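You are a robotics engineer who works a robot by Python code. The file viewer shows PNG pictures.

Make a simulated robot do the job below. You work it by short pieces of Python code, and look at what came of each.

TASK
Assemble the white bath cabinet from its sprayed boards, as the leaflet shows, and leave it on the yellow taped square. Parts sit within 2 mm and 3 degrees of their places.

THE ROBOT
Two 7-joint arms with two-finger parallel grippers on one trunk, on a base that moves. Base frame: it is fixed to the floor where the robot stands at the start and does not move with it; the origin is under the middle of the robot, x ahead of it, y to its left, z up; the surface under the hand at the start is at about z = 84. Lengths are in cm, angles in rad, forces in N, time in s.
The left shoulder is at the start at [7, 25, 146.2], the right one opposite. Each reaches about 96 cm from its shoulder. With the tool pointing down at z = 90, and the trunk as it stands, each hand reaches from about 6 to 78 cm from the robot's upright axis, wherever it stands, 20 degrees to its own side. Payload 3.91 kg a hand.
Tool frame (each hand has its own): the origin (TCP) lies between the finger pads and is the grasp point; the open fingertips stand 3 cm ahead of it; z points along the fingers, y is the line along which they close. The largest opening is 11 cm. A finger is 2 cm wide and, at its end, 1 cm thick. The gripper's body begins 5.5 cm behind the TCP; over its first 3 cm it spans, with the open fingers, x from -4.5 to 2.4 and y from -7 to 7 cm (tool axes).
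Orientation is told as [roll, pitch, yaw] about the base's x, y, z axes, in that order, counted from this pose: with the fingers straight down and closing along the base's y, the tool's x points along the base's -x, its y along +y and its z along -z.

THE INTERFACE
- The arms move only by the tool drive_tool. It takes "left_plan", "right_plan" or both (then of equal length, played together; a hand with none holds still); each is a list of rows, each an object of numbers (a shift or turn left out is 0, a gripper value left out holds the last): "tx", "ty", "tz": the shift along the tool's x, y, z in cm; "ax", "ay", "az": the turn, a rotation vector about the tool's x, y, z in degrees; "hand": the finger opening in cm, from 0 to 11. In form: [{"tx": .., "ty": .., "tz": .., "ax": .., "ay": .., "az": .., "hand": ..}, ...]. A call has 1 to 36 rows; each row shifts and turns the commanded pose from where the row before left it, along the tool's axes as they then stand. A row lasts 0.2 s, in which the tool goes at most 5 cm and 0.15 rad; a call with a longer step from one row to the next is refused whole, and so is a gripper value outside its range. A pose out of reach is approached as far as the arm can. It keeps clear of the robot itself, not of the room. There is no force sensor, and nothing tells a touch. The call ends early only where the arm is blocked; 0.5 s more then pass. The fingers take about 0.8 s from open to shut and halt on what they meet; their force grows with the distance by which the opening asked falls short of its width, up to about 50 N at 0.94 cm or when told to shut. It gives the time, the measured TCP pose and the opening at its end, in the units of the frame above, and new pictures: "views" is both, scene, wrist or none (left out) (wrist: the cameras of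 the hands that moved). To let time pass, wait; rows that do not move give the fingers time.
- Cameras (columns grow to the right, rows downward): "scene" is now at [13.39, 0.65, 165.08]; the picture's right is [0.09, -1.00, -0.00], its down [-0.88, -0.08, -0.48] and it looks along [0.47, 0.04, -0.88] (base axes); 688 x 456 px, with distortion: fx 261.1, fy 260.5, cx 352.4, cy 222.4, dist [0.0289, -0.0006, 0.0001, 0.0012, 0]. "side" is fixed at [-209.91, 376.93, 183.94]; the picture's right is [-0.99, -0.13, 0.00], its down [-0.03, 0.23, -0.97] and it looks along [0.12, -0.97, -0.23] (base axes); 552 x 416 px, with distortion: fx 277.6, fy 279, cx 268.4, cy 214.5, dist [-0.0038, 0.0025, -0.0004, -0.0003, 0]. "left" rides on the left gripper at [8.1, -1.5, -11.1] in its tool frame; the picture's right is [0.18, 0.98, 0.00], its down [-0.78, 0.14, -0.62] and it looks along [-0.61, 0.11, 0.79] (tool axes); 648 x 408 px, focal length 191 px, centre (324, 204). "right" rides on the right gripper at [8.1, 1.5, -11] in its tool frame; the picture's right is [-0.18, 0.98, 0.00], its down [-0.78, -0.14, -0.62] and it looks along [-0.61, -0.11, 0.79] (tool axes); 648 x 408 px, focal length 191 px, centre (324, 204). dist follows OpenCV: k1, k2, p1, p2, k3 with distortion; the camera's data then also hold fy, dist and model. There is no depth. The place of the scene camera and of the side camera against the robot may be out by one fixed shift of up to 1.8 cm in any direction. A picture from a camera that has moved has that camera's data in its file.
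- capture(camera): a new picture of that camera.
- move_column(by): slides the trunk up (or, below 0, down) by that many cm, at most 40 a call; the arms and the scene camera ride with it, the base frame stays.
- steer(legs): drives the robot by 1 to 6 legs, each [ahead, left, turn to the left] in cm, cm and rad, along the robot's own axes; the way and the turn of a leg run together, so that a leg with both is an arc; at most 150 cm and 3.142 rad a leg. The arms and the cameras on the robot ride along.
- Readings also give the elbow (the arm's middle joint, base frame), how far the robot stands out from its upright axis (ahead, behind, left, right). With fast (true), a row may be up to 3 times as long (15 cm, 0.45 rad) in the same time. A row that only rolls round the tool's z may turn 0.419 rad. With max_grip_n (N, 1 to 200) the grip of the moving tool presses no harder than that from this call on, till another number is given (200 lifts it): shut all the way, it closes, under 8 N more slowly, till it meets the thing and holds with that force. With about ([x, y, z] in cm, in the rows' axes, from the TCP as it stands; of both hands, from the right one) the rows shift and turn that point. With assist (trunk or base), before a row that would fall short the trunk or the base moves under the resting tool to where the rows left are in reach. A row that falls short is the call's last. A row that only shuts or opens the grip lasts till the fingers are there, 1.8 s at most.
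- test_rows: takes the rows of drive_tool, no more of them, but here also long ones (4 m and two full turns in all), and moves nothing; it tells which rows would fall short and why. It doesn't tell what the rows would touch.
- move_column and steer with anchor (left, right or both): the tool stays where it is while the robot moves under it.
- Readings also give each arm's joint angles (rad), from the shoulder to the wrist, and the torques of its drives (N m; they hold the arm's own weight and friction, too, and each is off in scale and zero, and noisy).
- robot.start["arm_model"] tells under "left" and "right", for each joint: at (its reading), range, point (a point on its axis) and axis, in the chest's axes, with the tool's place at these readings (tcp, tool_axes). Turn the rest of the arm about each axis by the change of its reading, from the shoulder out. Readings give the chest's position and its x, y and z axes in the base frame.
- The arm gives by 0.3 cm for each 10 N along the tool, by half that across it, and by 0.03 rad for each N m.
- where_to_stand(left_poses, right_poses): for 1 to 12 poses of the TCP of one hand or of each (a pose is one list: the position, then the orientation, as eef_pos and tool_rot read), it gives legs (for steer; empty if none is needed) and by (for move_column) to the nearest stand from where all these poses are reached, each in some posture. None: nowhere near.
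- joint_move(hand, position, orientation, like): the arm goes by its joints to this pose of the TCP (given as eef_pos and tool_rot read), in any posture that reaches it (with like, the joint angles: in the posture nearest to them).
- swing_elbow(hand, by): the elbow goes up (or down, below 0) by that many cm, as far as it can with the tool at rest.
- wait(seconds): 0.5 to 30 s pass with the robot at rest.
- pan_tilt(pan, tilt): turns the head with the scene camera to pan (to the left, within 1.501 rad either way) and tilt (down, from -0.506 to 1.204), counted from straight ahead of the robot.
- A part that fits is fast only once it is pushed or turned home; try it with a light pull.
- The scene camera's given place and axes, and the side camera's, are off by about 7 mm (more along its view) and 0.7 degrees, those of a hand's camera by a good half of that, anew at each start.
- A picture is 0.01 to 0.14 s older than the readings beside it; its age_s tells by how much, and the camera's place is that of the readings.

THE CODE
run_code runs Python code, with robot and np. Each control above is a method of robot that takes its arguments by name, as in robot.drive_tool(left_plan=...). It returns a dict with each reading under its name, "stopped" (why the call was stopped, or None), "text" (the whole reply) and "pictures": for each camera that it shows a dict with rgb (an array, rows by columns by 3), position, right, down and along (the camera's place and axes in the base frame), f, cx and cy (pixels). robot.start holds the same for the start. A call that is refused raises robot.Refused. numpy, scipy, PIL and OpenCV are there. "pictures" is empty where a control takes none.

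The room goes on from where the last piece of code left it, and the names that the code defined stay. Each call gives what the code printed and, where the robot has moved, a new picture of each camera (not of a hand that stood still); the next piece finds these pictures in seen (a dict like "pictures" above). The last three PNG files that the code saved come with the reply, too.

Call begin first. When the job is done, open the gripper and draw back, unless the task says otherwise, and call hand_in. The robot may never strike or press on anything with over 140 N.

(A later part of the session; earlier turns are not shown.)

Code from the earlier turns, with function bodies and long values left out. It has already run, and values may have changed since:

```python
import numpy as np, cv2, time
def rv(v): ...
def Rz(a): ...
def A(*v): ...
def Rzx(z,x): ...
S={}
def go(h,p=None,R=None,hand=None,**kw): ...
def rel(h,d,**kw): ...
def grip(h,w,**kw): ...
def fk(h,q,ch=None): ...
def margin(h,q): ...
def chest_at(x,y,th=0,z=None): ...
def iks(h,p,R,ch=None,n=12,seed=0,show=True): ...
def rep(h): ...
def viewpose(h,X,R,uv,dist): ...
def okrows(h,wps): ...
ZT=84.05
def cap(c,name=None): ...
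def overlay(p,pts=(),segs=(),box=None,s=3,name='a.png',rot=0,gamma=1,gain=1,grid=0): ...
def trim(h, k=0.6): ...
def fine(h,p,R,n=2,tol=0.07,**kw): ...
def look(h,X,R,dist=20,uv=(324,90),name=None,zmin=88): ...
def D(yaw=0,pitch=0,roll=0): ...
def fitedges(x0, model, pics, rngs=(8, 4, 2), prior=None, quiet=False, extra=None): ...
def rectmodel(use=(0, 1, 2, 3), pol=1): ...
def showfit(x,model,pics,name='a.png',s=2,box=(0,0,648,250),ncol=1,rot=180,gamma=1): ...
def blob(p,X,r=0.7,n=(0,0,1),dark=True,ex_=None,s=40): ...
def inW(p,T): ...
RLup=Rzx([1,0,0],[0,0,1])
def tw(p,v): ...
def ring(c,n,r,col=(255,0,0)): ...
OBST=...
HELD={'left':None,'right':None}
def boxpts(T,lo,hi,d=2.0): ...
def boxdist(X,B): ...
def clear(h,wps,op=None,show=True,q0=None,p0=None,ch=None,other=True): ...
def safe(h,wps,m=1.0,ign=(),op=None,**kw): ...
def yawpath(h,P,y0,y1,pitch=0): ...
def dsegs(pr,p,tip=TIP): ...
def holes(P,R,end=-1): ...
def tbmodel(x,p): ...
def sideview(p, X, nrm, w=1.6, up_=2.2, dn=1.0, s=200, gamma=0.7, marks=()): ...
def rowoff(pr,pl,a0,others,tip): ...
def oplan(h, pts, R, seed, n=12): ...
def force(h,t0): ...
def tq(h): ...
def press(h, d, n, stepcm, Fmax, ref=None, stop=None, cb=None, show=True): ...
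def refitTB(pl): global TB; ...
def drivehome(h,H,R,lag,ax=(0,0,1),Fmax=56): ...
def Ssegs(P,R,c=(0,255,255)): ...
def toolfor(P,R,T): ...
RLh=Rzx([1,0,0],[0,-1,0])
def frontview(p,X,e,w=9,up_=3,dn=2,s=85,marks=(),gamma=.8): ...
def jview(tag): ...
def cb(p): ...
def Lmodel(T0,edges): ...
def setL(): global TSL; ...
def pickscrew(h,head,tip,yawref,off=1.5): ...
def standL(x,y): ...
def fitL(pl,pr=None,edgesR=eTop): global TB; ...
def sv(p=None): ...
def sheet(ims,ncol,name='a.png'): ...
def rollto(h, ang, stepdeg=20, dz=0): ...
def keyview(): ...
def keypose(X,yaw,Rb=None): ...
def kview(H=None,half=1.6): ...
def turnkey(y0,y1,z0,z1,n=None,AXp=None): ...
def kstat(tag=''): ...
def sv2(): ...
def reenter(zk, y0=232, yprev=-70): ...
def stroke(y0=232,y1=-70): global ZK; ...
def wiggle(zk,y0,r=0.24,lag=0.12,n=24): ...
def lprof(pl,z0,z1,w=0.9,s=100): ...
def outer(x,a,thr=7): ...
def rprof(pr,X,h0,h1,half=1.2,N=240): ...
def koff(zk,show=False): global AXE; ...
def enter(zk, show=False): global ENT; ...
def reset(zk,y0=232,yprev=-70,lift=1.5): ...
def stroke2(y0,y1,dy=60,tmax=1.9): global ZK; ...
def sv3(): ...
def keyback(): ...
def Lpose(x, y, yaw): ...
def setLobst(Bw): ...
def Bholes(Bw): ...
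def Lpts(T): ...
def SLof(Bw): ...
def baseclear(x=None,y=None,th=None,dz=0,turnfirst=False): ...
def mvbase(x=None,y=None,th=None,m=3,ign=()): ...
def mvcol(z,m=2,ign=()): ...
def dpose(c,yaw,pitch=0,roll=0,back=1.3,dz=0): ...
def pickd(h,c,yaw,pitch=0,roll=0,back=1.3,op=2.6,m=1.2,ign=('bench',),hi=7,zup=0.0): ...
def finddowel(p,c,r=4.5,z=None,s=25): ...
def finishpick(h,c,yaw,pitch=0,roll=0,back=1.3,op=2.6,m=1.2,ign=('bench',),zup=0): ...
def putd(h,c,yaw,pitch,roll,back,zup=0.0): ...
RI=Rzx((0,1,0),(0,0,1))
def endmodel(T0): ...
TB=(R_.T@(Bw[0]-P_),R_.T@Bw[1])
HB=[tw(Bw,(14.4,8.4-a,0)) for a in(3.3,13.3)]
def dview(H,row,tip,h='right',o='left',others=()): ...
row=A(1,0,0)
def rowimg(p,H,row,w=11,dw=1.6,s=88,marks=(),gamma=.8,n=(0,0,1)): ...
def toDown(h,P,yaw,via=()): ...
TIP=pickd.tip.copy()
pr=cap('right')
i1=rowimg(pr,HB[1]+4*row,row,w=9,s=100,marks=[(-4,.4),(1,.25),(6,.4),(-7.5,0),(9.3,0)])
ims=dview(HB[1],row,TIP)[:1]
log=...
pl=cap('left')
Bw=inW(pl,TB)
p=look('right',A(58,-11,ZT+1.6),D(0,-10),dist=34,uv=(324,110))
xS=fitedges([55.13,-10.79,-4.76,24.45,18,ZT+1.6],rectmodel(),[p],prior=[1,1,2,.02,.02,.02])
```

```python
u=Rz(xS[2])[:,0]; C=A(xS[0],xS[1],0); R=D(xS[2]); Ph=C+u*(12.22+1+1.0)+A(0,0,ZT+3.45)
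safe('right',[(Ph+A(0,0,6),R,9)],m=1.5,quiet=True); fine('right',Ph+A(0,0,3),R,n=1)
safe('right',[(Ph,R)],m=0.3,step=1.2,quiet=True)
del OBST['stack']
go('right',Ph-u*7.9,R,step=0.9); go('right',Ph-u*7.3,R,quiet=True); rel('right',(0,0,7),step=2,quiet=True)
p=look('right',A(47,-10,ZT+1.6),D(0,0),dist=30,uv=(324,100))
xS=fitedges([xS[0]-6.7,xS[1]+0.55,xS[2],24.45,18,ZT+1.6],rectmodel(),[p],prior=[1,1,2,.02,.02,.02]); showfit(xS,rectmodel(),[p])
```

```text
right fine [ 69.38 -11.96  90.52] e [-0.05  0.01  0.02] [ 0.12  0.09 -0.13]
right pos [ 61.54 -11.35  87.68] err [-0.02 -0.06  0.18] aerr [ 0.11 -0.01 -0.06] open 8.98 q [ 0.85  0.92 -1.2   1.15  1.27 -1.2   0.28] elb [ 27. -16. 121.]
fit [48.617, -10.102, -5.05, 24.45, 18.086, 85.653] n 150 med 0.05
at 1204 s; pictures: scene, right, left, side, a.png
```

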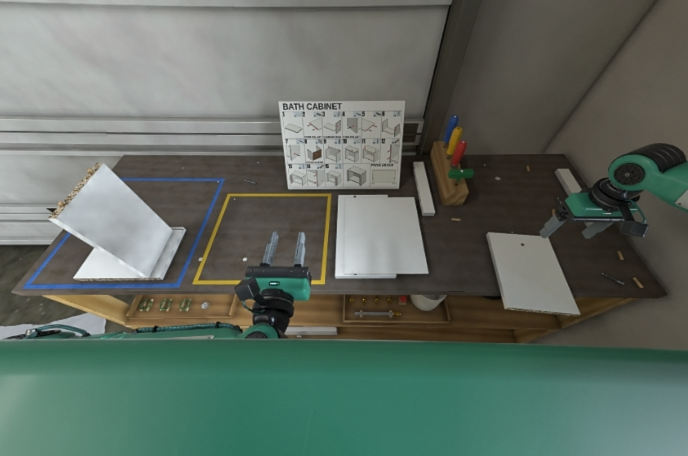

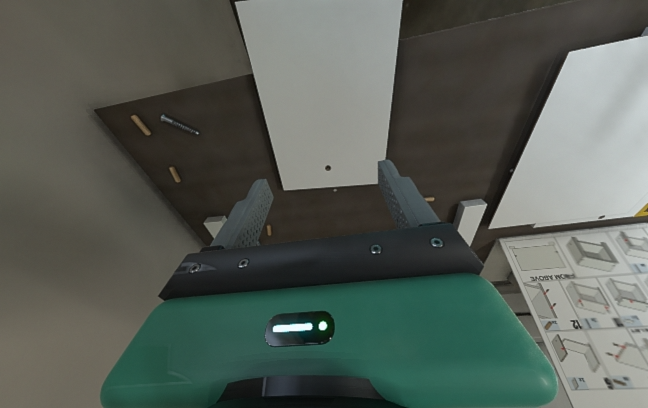

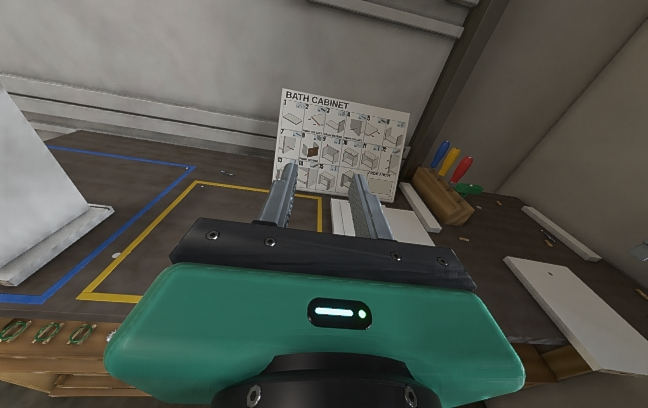

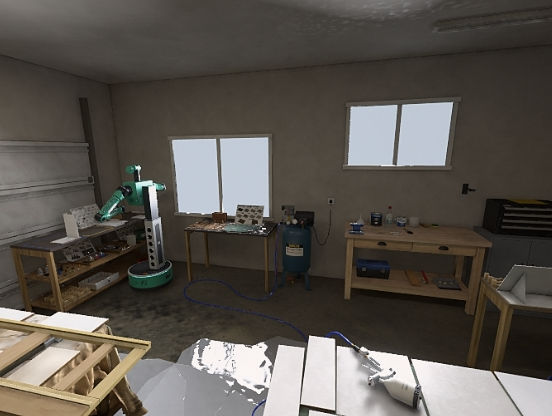

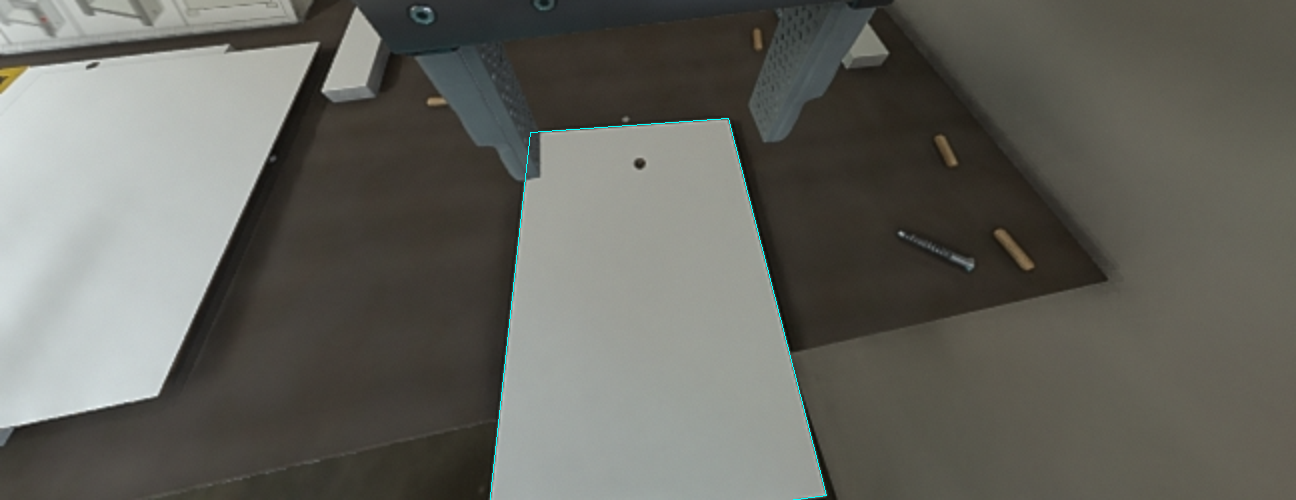

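```python
u=Rz(xS[2])[:,0]; v_=Rz(xS[2])[:,1]
SRw=(A(xS[0],xS[1],ZT+.8),np.c_[A(0,0,1),v_,-u])   # X out (up), Y back, Z to its top edge
OBST['SR']=(SRw[0],SRw[1],A(-.8,-9,-12.22),A(.8,9,12.22))
Pg=tw(SRw,(0,0,12.22-1.9)); print(Pg)
for nm,R in[('camL',Rzx(u,v_)),('camR',Rzx(u,-v_))]:
    for bx,by in[(-15,30),(-15,40),(-8,35)]:
        for cz in(122,132):
            ch=chest_at(bx,by,0,cz); qs=iks('right',Pg,R,ch,n=8,show=False)
            for q in sorted(qs,key=lambda q:-margin('right',q).min())[:2]: print(nm,bx,by,cz,q,'%.2f'%margin('right',q).min(),np.round(fk('right',q,ch)[2][3]))
```

```text
[38.34 -9.19 84.85]
camL -15 30 122 [-0.15  0.93 -0.52  1.91  1.93  0.75  0.45] 0.61 [-10. -26.  97.]
camL -15 30 122 [-0.29  0.2   0.18  1.91  0.47 -0.08  1.34] 0.60 [-17.  -3.  84.]
camL -15 30 132 [-0.15  0.73 -0.51  1.62  1.55  0.68  0.72] 0.89 [-11. -21. 102.]
camL -15 30 132 [-0.27  0.32 -0.    1.62  0.77  0.25  1.13] 0.72 [-16.  -8.  95.]
camL -15 40 122 [ 0.01  1.22 -0.8   1.79  1.88  0.87  0.86] 0.73 [ -6. -22. 107.]
camL -15 40 122 [ 0.22  1.27 -1.07  1.79 -1.22 -0.95 -2.25] 0.73 [ -4. -23. 109.]
camL -15 40 132 [-0.05  0.97 -0.7   1.5   1.56  0.79  1.02] 1.01 [ -8. -17. 108.]
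camL -15 40 132 [-0.02  0.99 -0.76  1.5  -1.55 -0.82 -2.12] 0.88 [ -7. -18. 109.]
camL -8 35 122 [-0.06  1.27 -0.92  1.97  1.89  1.08  0.77] 0.54 [ -1. -28. 109.]
camL -8 35 122 [ 0.1   1.3  -1.11  1.97 -1.23 -1.13 -2.35] 0.54 [  1. -28. 110.]
camL -8 35 132 [-0.17  1.01 -0.78  1.68  1.63  0.96  0.89] 0.83 [ -3. -23. 110.]
camL -8 35 132 [-0.18  1.   -0.75  1.68 -1.52 -0.95 -2.25] 0.75 [ -4. -23. 109.]
camR -15 30 122 [ 0.15  1.1  -0.97  1.91 -1.14 -0.98  0.58] 0.61 [ -4. -30. 103.]
camR -15 30 122 [-0.3   0.23  0.15  1.91 -0.07 -0.07 -1.24] 0.61 [-18.  -5.  84.]
camR -15 30 132 [ 0.13  0.93 -1.01  1.62 -1.35 -0.97  0.76] 0.89 [ -4. -26. 107.]
camR -15 30 132 [-0.26  0.19  0.13  1.62  0.06  0.19 -1.41] 0.59 [-16.  -3.  94.]
camR -15 40 122 [ 0.18  1.26 -1.01  1.79 -1.23 -0.93  0.89] 0.73 [ -5. -23. 109.]
camR -15 40 122 [-0.32  0.46  0.22  1.79  0.18  0.03 -1.25] 0.73 [-17.  -3.  88.]
camR -15 40 132 [ 0.16  1.06 -1.05  1.5  -1.43 -0.95  1.04] 1.01 [ -4. -19. 112.]
camR -15 40 132 [-0.26  0.41  0.14  1.5   0.18  0.27 -1.32] 0.81 [-15.  -1.  96.]
camR -8 35 122 [ 0.02  1.29 -1.01  1.97 -1.24 -1.1   0.78] 0.54 [  0. -28. 109.]
camR -8 35 122 [-0.5   0.32  0.26  1.97  0.09  0.03 -1.26] 0.54 [-17.  -3.  88.]
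camR -8 35 132 [-0.    1.07 -1.02  1.68 -1.42 -1.07  0.9 ] 0.83 [ -0. -24. 112.]
camR -8 35 132 [-0.43  0.28  0.19  1.68  0.11  0.27 -1.34] 0.69 [-15.  -2.  96.]
at 1204 s; pictures: none, as the robot has not moved
```

```python
Rg=Rzx(u,v_)
safe('right',[(A(45,-4,108),D(0),4.5)],m=2,quiet=True); mvbase(-15,40,0); mvcol(132)
w=oplan('right',[A(28,-6,100),Pg-8*u+A(0,0,4)],Rg,A(-0.05,0.97,-0.7,1.5,1.56,0.79,1.02)); safe('right',w,m=2,quiet=True)
trim('right'); pr=fine('right',Pg-6.5*u,Rg)
overlay(pr,segs=Ssegs(*SRw),box=(150,0,550,260),s=3.5,rot=90,gamma=.8); rep('right')
```

```text
baseW [-14.66  39.93  -0.67]
chest z 132.01
right fine [31.95 -8.59 84.88] e [0.09 0.03 0.03] [-0.02  0.33  0.12]
right pos [31.98 -8.62 84.93] err [ 0.12 -0.    0.08] aerr [0.02 0.27 0.19] open 4.45 q [-0.25 -0.02  0.61  1.63  1.94 -0.56 -0.29] elb [-17.  15.  93.]
at 1217 s; pictures: scene, right, left, side, a.png
```

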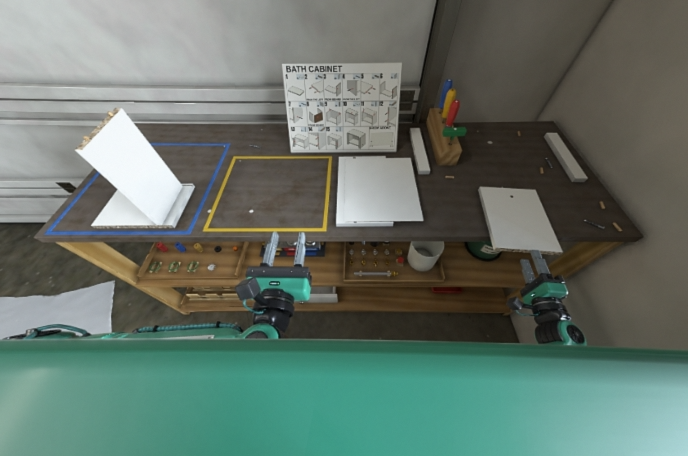

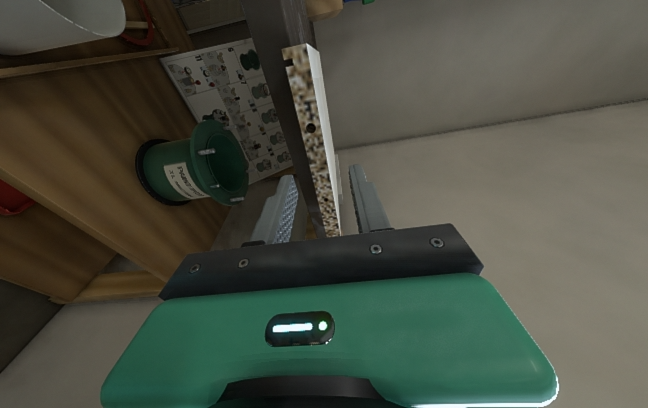

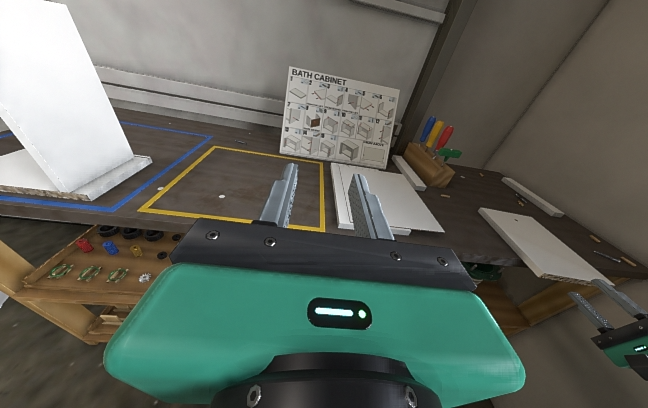

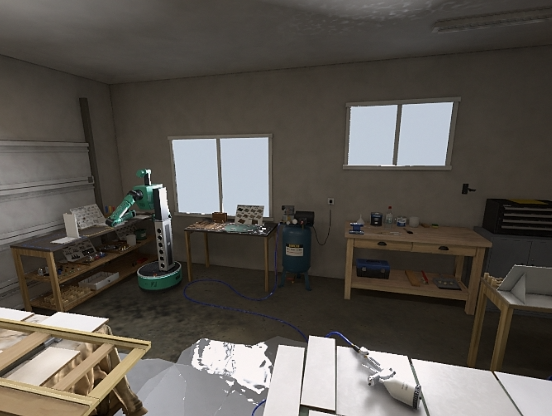

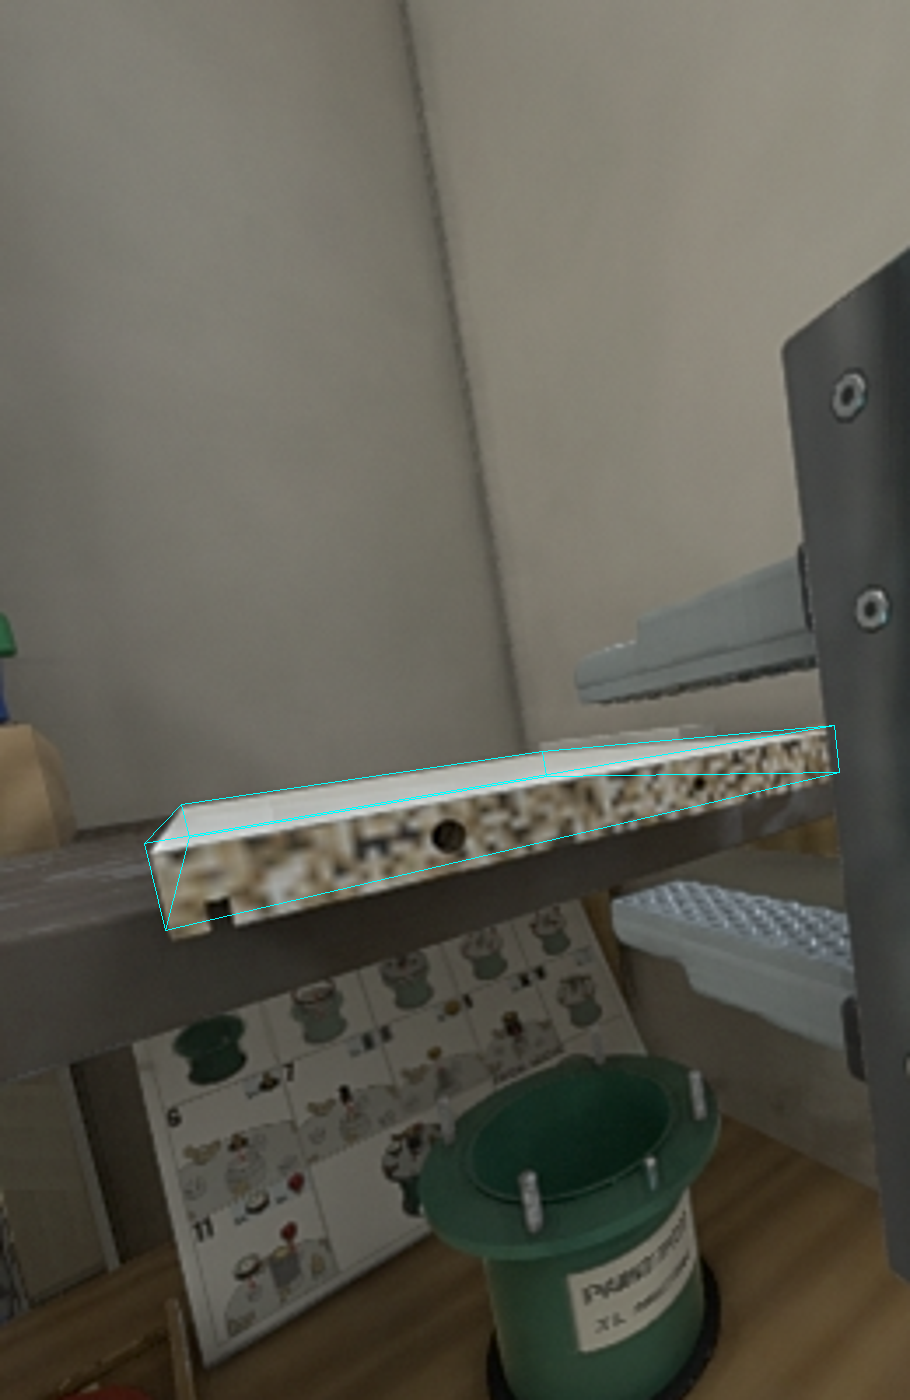

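```python
go('right',Pg+A(-0.05,0,-0.13),Rg,step=1.2,quiet=True); grip('right',0); pr=cap('right'); P_,R_=pr['tcp']
TSr=(R_.T@(SRw[0]-P_),R_.T@SRw[1]); TSr=(A(TSr[0][0],0,TSr[0][2]),TSr[1]); print(TSr)
del OBST['SR']; HELD['right']=boxpts(TSr,(-.8,-9,-12.22),(.8,9,12.22))
rel('right',(0,0,6),step=1.2); pr=cap('right')
overlay(pr,segs=Ssegs(*inW(pr,TSr)),box=(200,0,450,260),s=3.5,rot=90,gamma=.8)
```

```text
right opening 1.57
(array([-0.08,  0.  , 10.49]), array([[ 0.,  1.,  0.],
       [ 1., -0., -0.],
       [-0.,  0., -1.]]))
right pos [38.2  -9.24 90.6 ] err [-0.08 -0.05 -0.12] aerr [-0.21  0.24 -0.04] open 1.57 q [-0.21  0.14  0.44  1.69  1.81 -0.33 -0.03] elb [-15.   8.  93.]
at 1221 s; pictures: scene, right, left, side, a.png
```

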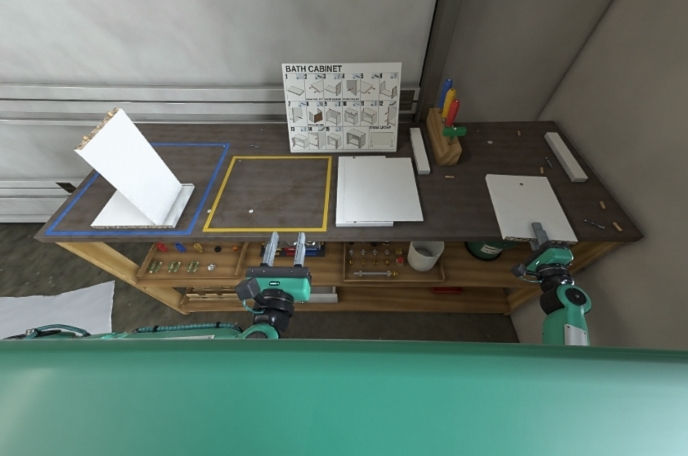

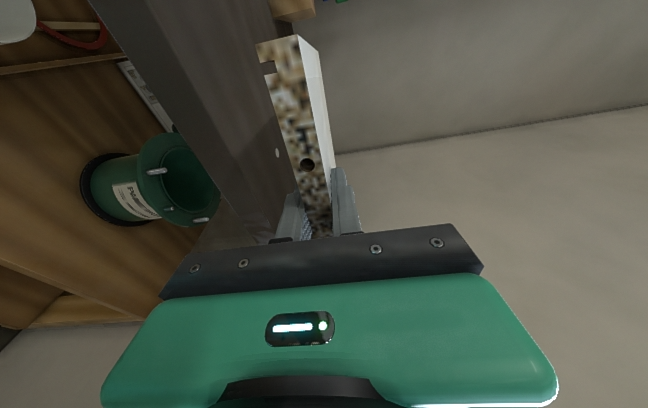

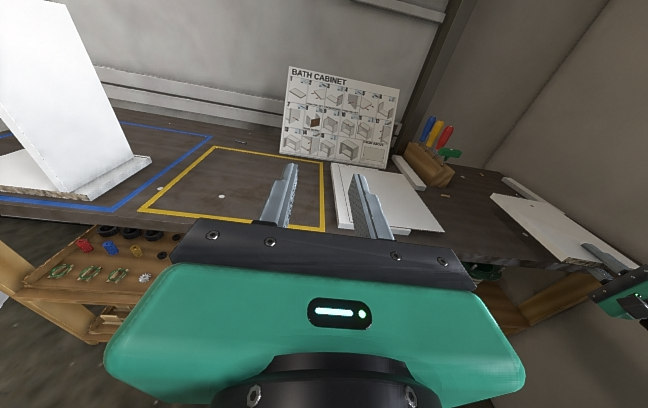

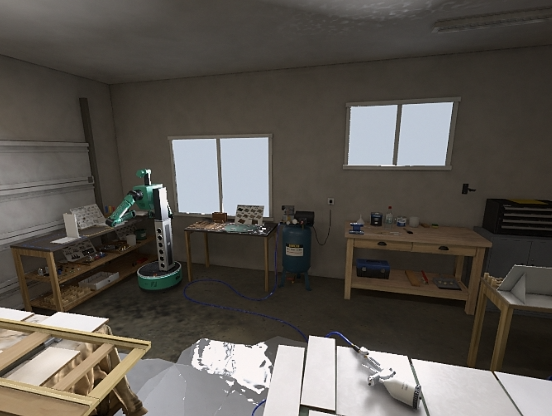

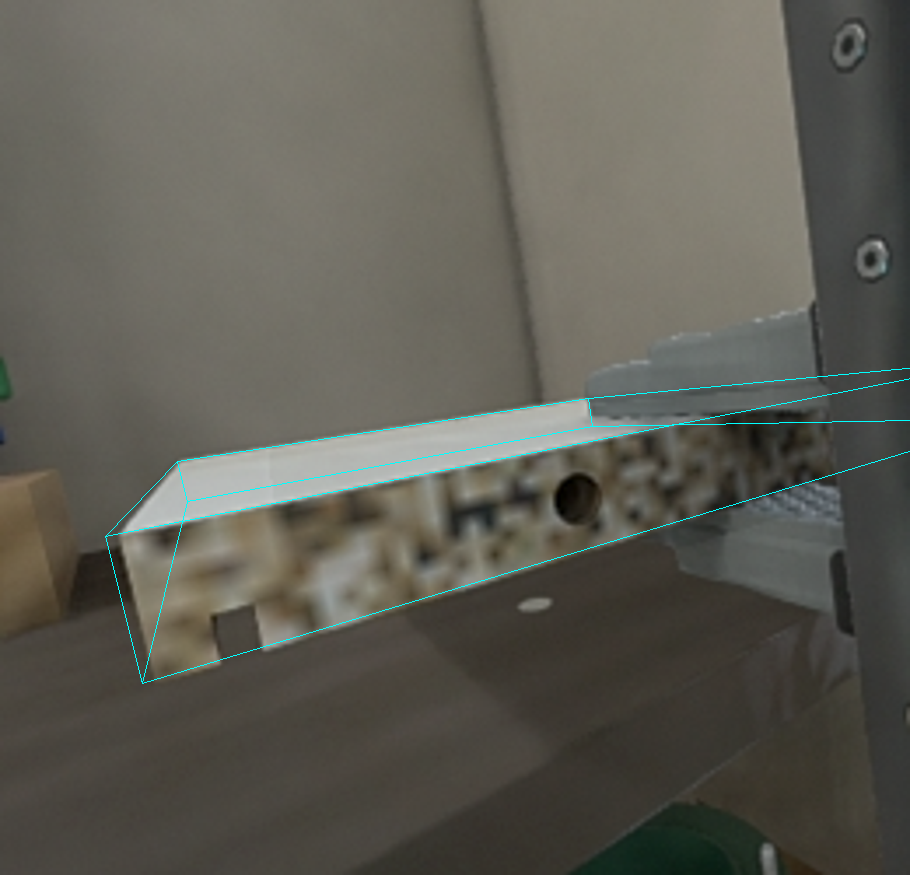

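```python
safe('right',[(A(40,-6,106),Rg)],m=2,quiet=True,step=2.5)
mvbase(-15,75,0,m=2.5,ign=()) if False else None
print({k:round(v,1) for k,v in baseclear(-15,75,0).items() if v<12})
```

```text
{}
at 1223 s; pictures: scene, right, left, side
```

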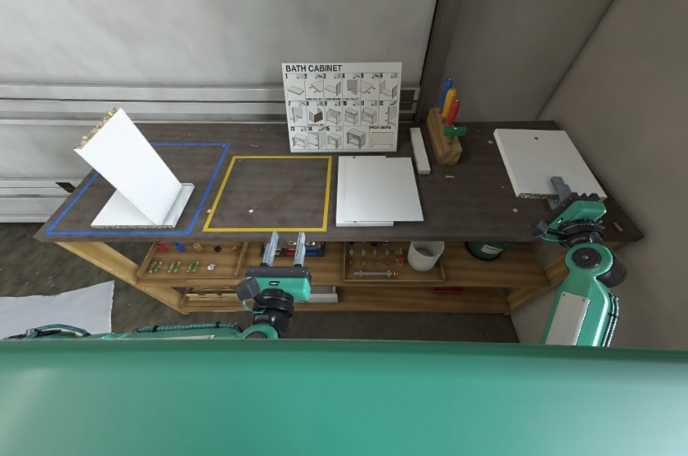

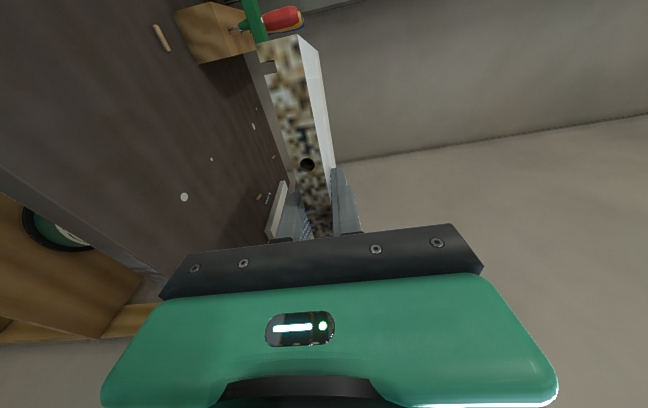

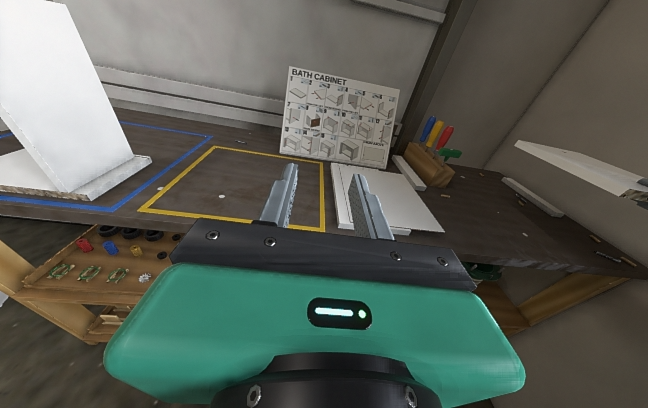

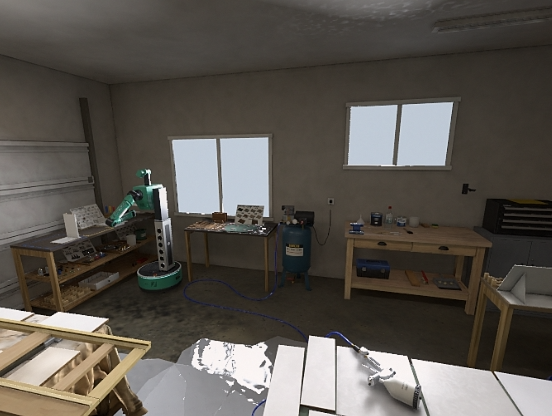

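```python
mvbase(-15,72,0); mvcol(142); rep('right')
PH=A(50,66,128); RH=D(180)
w=oplan('right',[A(44,40,124),PH],RH,A(1.4,0.4,-1.4,1.5,1.5,-1.6,-2.0),n=16)
clear('right',w); print(okrows('right',w))
for p_,R_ in w[::3]: print(p_,R_[:,2],R_[:,0])
```

```text
baseW [-15.31  71.92  -0.67]
chest z 142.01
right pos [ 39.55  26.09 116.01] err [0. 0. 0.] aerr [0. 0. 0.] open 1.57 q [-0.08  0.04  0.51  2.06  0.85 -0.57  0.89] elb [-10.  44. 102.]
clear {} ikerr 0.00 marg 0.03 q [ 1.31  0.24 -1.02  1.37  1.2  -1.98 -2.16]
(True, 'every row is in reach')
[ 40.28  28.37 117.32] [0.99 0.1  0.04] [-0.09  0.99 -0.14]
[ 42.47  35.21 121.25] [0.77 0.63 0.08] [-0.42  0.59 -0.69]
[ 44.54  42.35 124.36] [ 0.38  0.92 -0.14] [-0.12 -0.1  -0.99]
[ 46.36  50.24 125.57] [ 0.09  0.84 -0.54] [ 0.51 -0.5  -0.7 ]
[ 48.18  58.12 126.79] [ 0.    0.47 -0.88] [ 0.91 -0.37 -0.19]
[ 50.  66. 128.] [ 0.  0. -1.] [ 1. -0.  0.]
at 1227 s; pictures: scene, right, left, side
```

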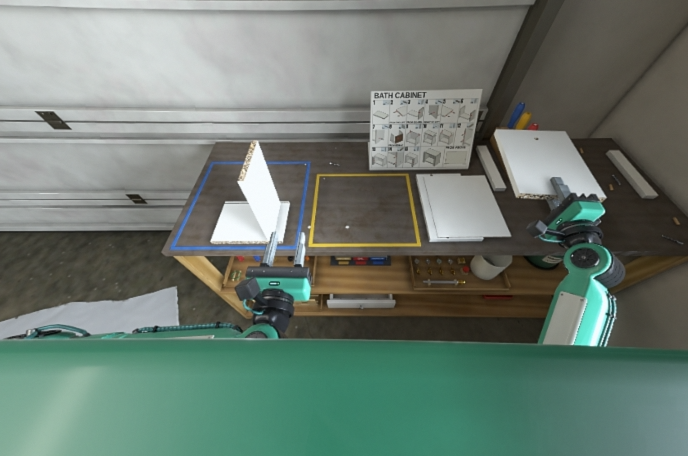

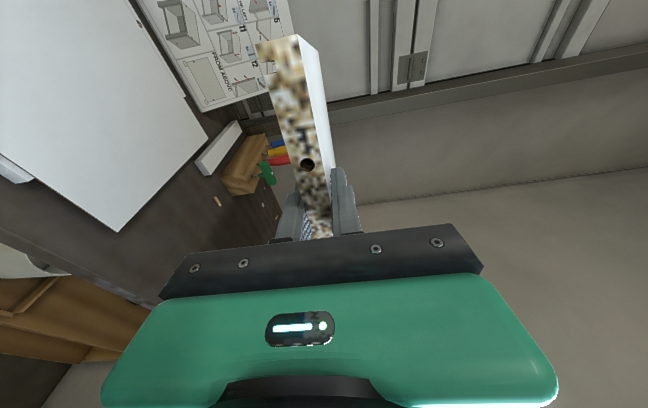

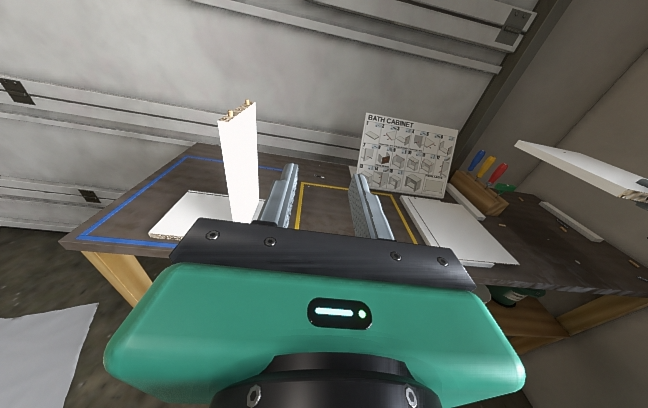

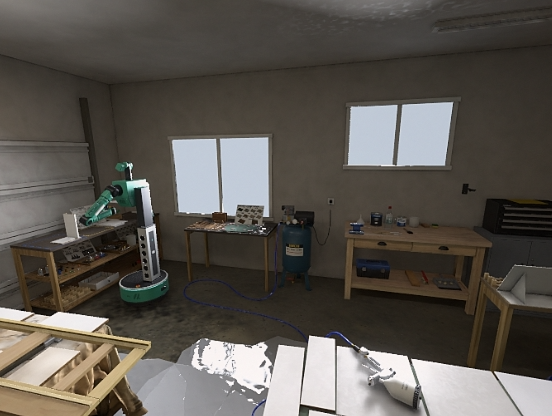

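```python
PH=A(50,66,123)
w=oplan('right',[A(44,40,122),PH],RH,A(1.4,0.4,-1.4,1.5,1.5,-1.6,-2.0),n=16)
safe('right',w,m=2,step=3,astep=6)
pr=cap('right'); SRw=inW(pr,TSr); print(SRw)
Rv=Rz(-60)@RLup
Pv=viewpose('left',tw(SRw,(-.8,0,-5)),Rv,(324,110),26); print(Pv)
clear('left',[(Pv,Rv)]); print(okrows('left',[(Pv,Rv)]))
```

```text
right pos [ 49.93  66.15 123.15] err [-0.07  0.15  0.15] aerr [ 0.17 -0.23 -0.18] open 1.57 q [ 1.35  0.31 -1.23  1.42  1.31 -1.8  -2.1 ] elb [ 29.  36. 134.]
(array([ 49.89,  66.26, 112.64]), array([[-0.,  1., -0.],
       [-1., -0., -0.],
       [-0.,  0.,  1.]]))
[ 42.22  79.21 104.74]
clear {} ikerr 0.00 marg 0.03 q [ 1.11  0.73 -1.99  1.65  1.29  0.66  2.97]
(True, 'every row is in reach')
at 1238 s; pictures: scene, right, left, side
```

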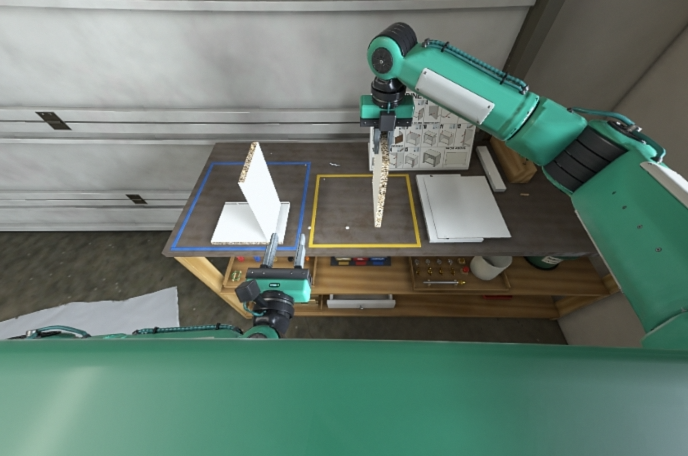

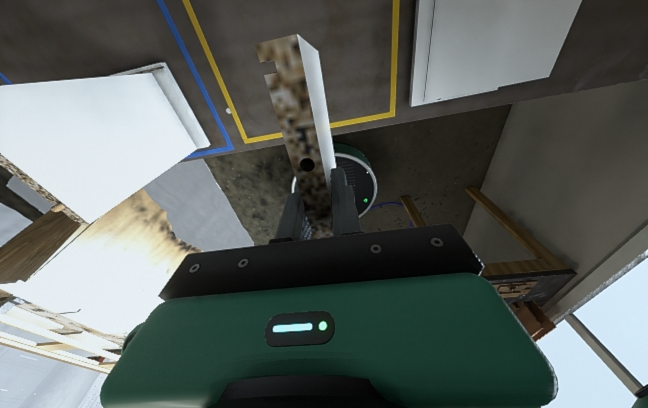

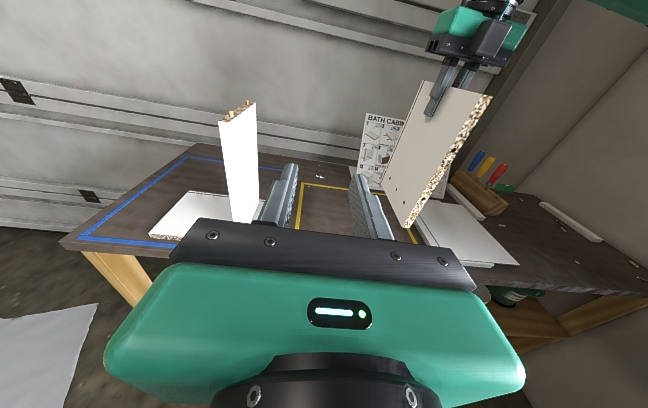

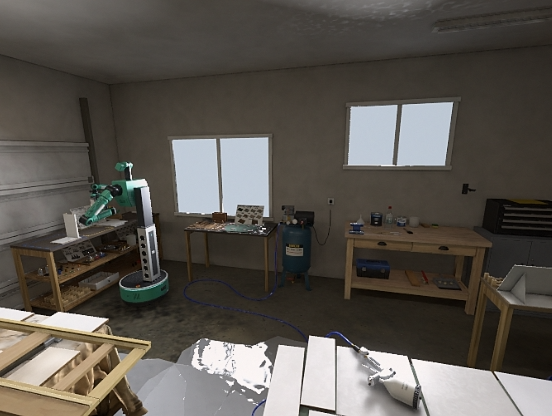

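```python
go('right',PH,D(210),quiet=True,astep=5); pr=cap('right'); SRw=inW(pr,TSr)
Rv=Rz(-35)@RLup
Pv=viewpose('left',tw(SRw,(-.8,0,-5)),Rv,(324,110),26)
safe('left',[(Pv,Rv)],m=2); pl=cap('left','SRinner')
def boxedges(T,lo,hi,p):
    # edges of a box that face the camera
    P,R=T; lo=np.array(lo,float); hi=np.array(hi,float); c=R.T@(p['position']-P); out=[]
    for ax in range(3):
        i,j=[k for k in range(3) if k!=ax]
        for si in(0,1):
            for sj in(0,1):
                vi=(c[i]>hi[i]) if si else (c[i]<lo[i]); vj=(c[j]>hi[j]) if sj else (c[j]<lo[j])
                if vi or vj:
                    a=np.zeros(3); a[i]=(lo,hi)[si][i]; a[j]=(lo,hi)[sj][j]; b=a.copy(); a[ax]=lo[ax]; b[ax]=hi[ax]; out.append((a,b))
    return out
def fitbox(T,boxes,pics,prior=(.3,.3,.3,1,1,1),rngs=(5,3,2),skip=None,quiet=False):
    E={id(p):[e for lo,hi in boxes for e in boxedges(T,lo,hi,p) if not(skip and skip(p,*e))] for p in pics}
    def m(x,p):
        P=T[0]+x[:3]; R=rv(x[3:6])@T[1]; return [(P+R@a,P+R@b,None,0) for a,b in E[id(p)]]
    x=fitedges(np.zeros(6),m,pics,rngs=rngs,prior=list(prior),quiet=quiet)
    fitbox.segs={id(p):[e[:2] for e in m(x,p)] for p in pics}
    return (T[0]+x[:3],rv(x[3:6])@T[1])
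SB_=[((-.8,-9,-12.23),(.8,9,12.23))]
SRf=fitbox(SRw,SB_,[pl,pr])
hs=[]
for a,r in[(3.5,.4),(8.5,.35),(13.5,.4)]:
    c,d=blob(pl,tw(SRf,(-.8,-9+a,-12.23+3.83)),0.8,n=SRf[1][:,0]); L_=SRf[1].T@(c-SRf[0]); print('from front %.2f foot %.2f d %.2f'%(L_[1]+9,L_[2]+12.23,d)); hs+=ring(c,SRf[1][:,0],r)
overlay(pl,segs=fitbox.segs[id(pl)]+hs,box=(180,0,480,230),s=4)
```

```text
left pos [ 37.28  74.64 104.85] err [-0.    0.07  0.09] aerr [-0.33  0.    0.05] open 4.49 q [ 0.62  0.67 -1.52  1.9   1.98  0.76  1.94] elb [ 11. 120. 115.]
fit [-0.092, -0.095, 0.243, -0.085, -0.003, 0.025] n 265 med 0.18
from front 3.56 foot 3.81 d 0.73
from front 8.53 foot 3.81 d 0.67
from front 13.50 foot 3.81 d 0.72
at 1241 s; pictures: scene, right, left, side, a.png
```

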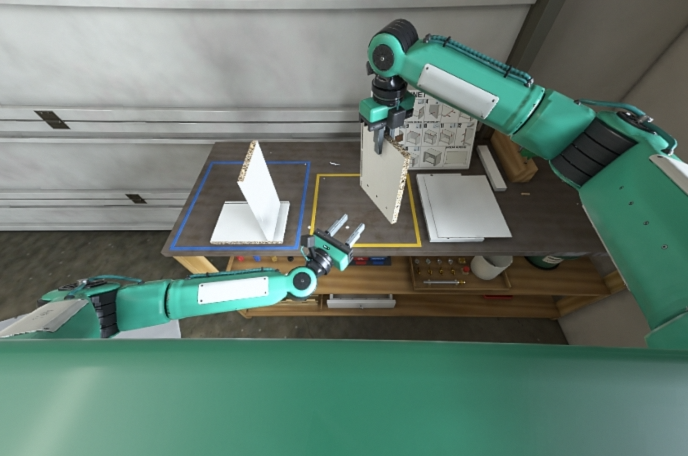

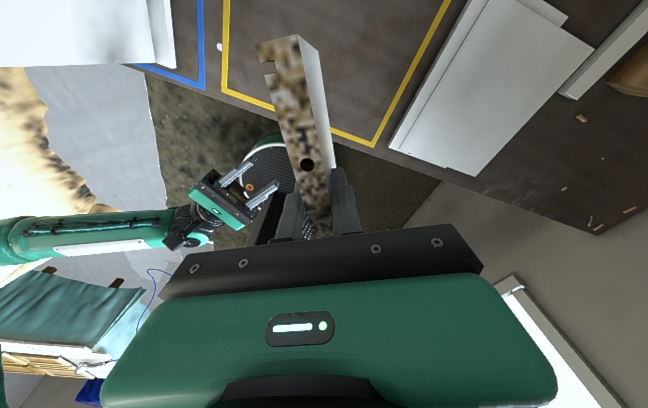

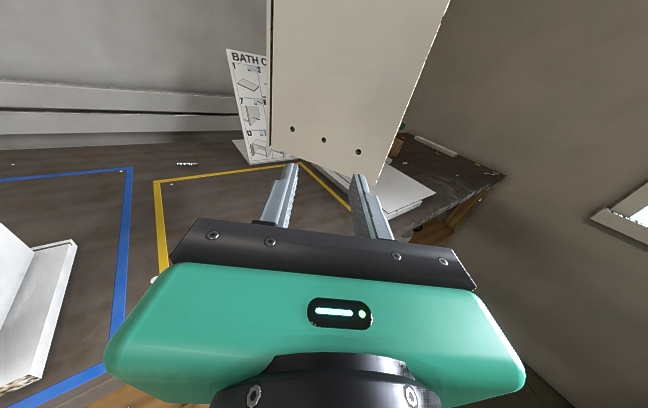

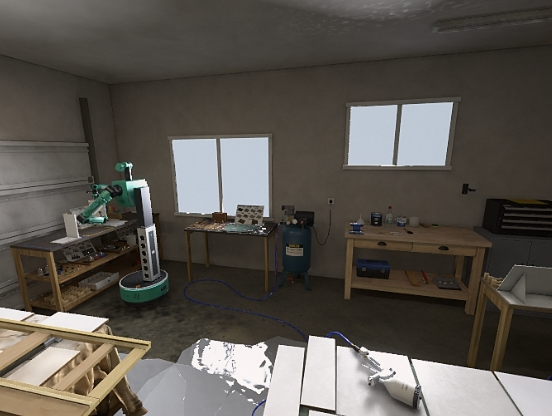

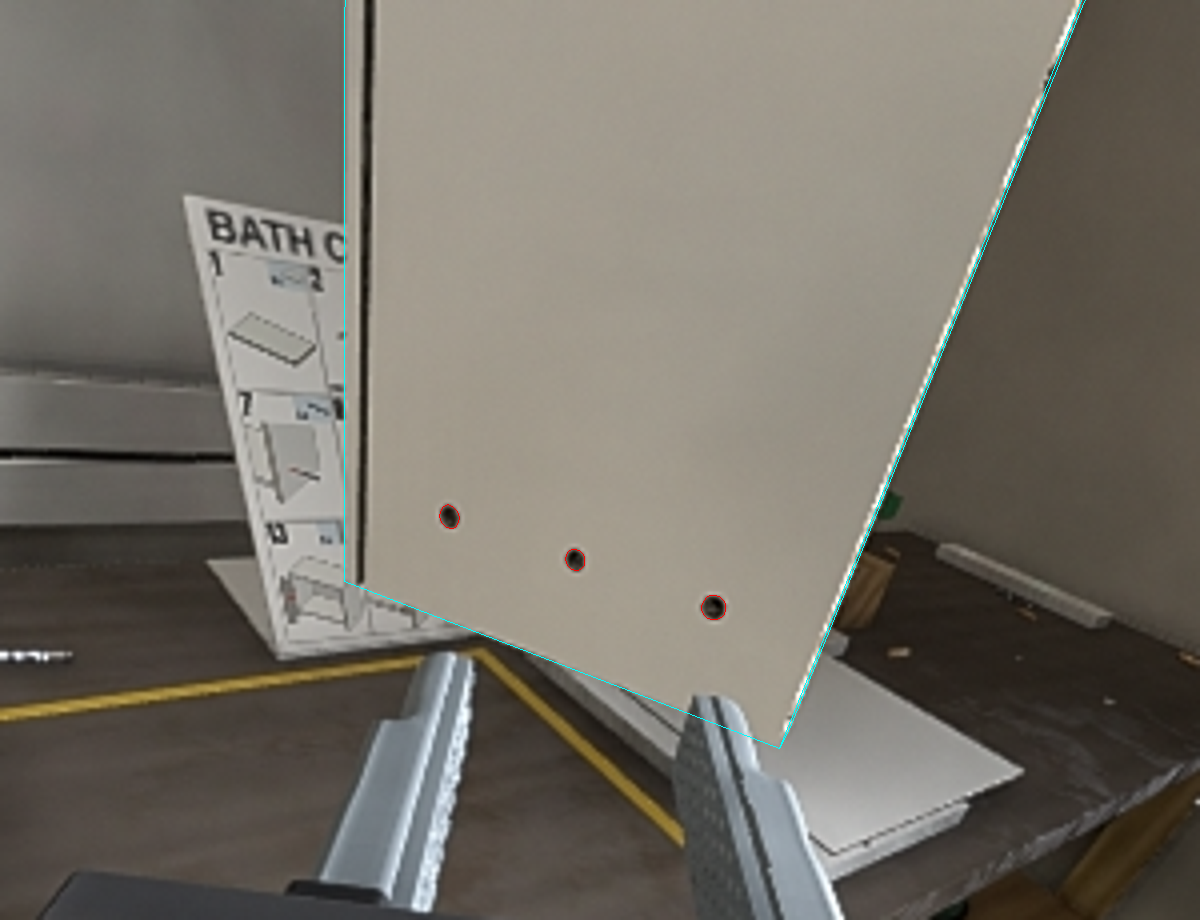

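```python
P_,R_=pr['tcp']; TSr=(R_.T@(SRf[0]-P_),R_.T@SRf[1]); print(TSr)
safe('left',[(A(28,76,112),Rz(-15)@RLup)],m=2,quiet=True)
go('right',PH,D(165),quiet=True,astep=5); pr=cap('right'); SRw=inW(pr,TSr)
Pg=tw(SRw,(0,-6.5,-0.3)); Rg=Rzx(SRw[1][:,1],-SRw[1][:,2])
pre=Pg-9*Rg[:,2]
safe('left',[(pre+A(-2,0,0),Rz(-15)@RLh),(pre,Rg)],m=1.5); trim('left')
pl=fine('left',Pg-7*Rg[:,2],Rg,n=1); pr=cap('right'); SRw=inW(pr,TSr)
SRf=fitbox(SRw,SB_,[pl],prior=(.1,.3,.1,.2,.2,.3))
overlay(pl,segs=fitbox.segs[id(pl)],box=(220,0,440,250),s=3.5,rot=180)
```

```text
(array([-0.21,  0.04, 10.24]), array([[ 0.,  1.,  0.],
       [ 1., -0., -0.],
       [-0.,  0., -1.]]))
left pos [ 34.89  69.88 112.81] err [ 0.01 -0.11  0.15] aerr [ 0.22 -0.14 -0.05] open 4.49 q [ 1.1   0.36 -2.    2.05  2.47  1.63 -1.3 ] elb [ 26. 109. 124.]
left fine [ 36.79  69.6  112.71] e [-0.02  0.14  0.06] [-0.48 -0.06  0.06]
fit [0.037, -0.094, -0.083, -0.171, 0.032, -0.237] n 186 med 0.09
at 1251 s; pictures: scene, right, left, side, a.png
```

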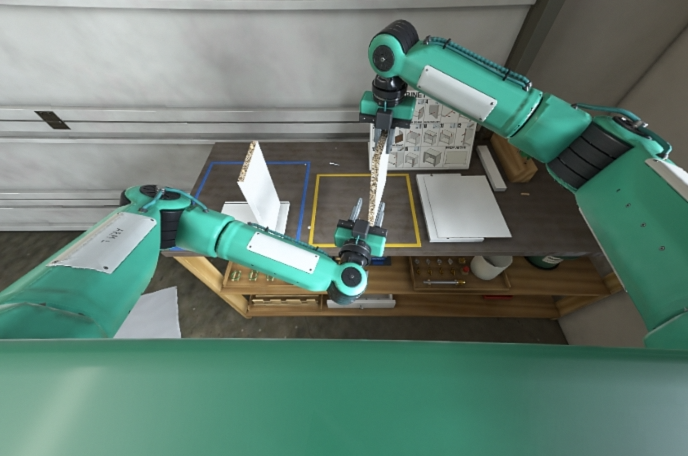

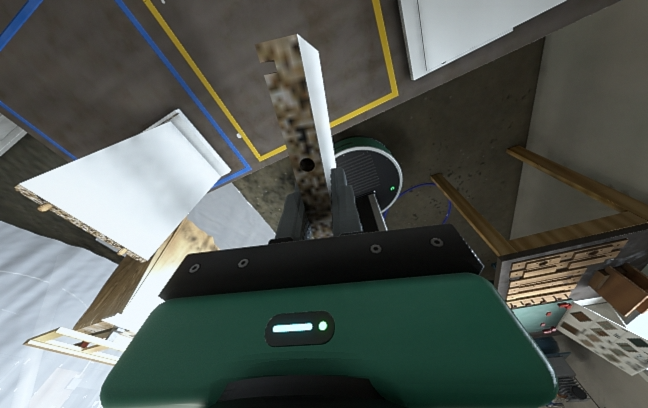

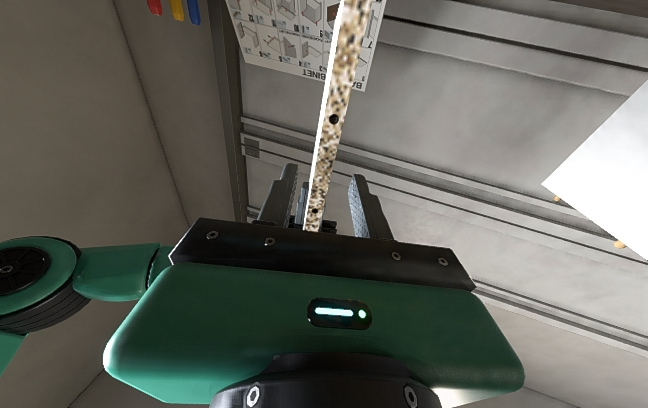

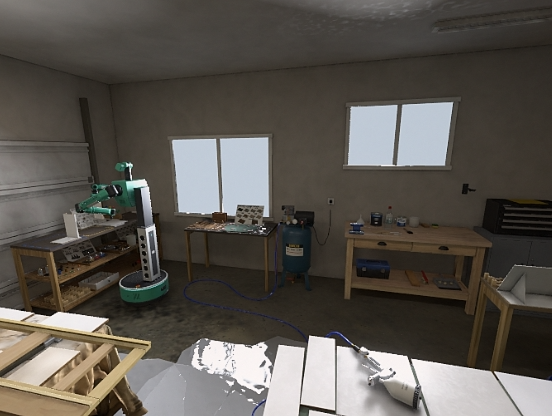

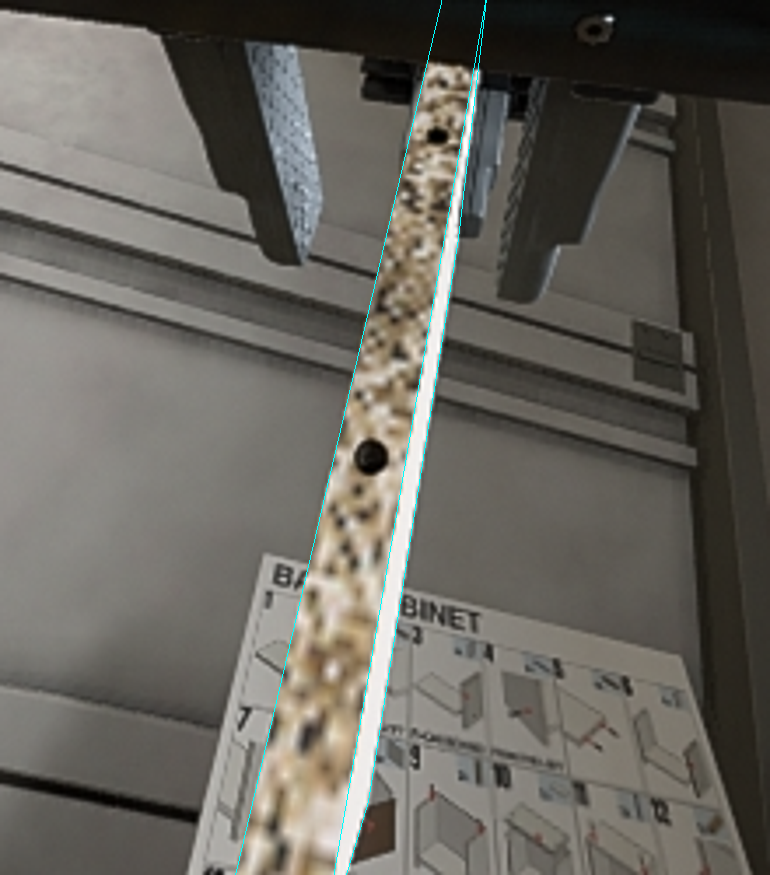

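```python
Pg=tw(SRf,(0,-6.5,-12.23+8.3)); Rg=Rzx(SRf[1][:,1],-SRf[1][:,2])
fine('left',Pg-7*Rg[:,2],Rg,n=1); go('left',Pg,Rg,step=1.5,quiet=True); grip('left',0)
pl=cap('left'); pr=cap('right'); SRw=inW(pr,TSr); P_,R_=pl['tcp']; TSl=(R_.T@(SRw[0]-P_),R_.T@SRw[1]); print(TSl)
assert 1.45<S['left_opening']<1.7
grip('right',4.5); HELD['right']=None; rel('right',(0,0,8),step=2,quiet=True); trim('right'); trim('left')
pl=cap('left'); pr=cap('right')
SRf=fitbox(inW(pl,TSl),SB_,[pl],prior=(.2,.2,.2,.3,.3,.3)); P_,R_=pl['tcp']; TSl=(R_.T@(SRf[0]-P_),R_.T@SRf[1]); print(TSl)
HELD['left']=boxpts(TSl,(-.8,-9,-12.22),(.8,9,12.22))
sheet([overlay(pl,segs=fitbox.segs[id(pl)],box=(220,0,440,250),s=3.5,rot=180,name=None),overlay(pr,segs=Ssegs(*SRf),box=(220,0,440,250),s=3.5,rot=180,name=None)],2)
```

```text
left fine [ 36.87  69.43 108.84] e [-0.03 -0.03 -0.13] [0.18 0.02 0.45]
left opening 1.59
(array([-4.14, -0.13,  6.27]), array([[-0., -0., -1.],
       [-1., -0.,  0.],
       [-0.,  1., -0.]]))
right opening 4.49
fit [0.038, 0.057, -0.079, 0.086, -0.051, -0.091] n 98 med 0.04
(array([-4.06, -0.06,  6.29]), array([[-0., -0., -1.],
       [-1., -0.,  0.],
       [-0.,  1., -0.]]))
at 1258 s; pictures: scene, right, left, side, a.png
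```

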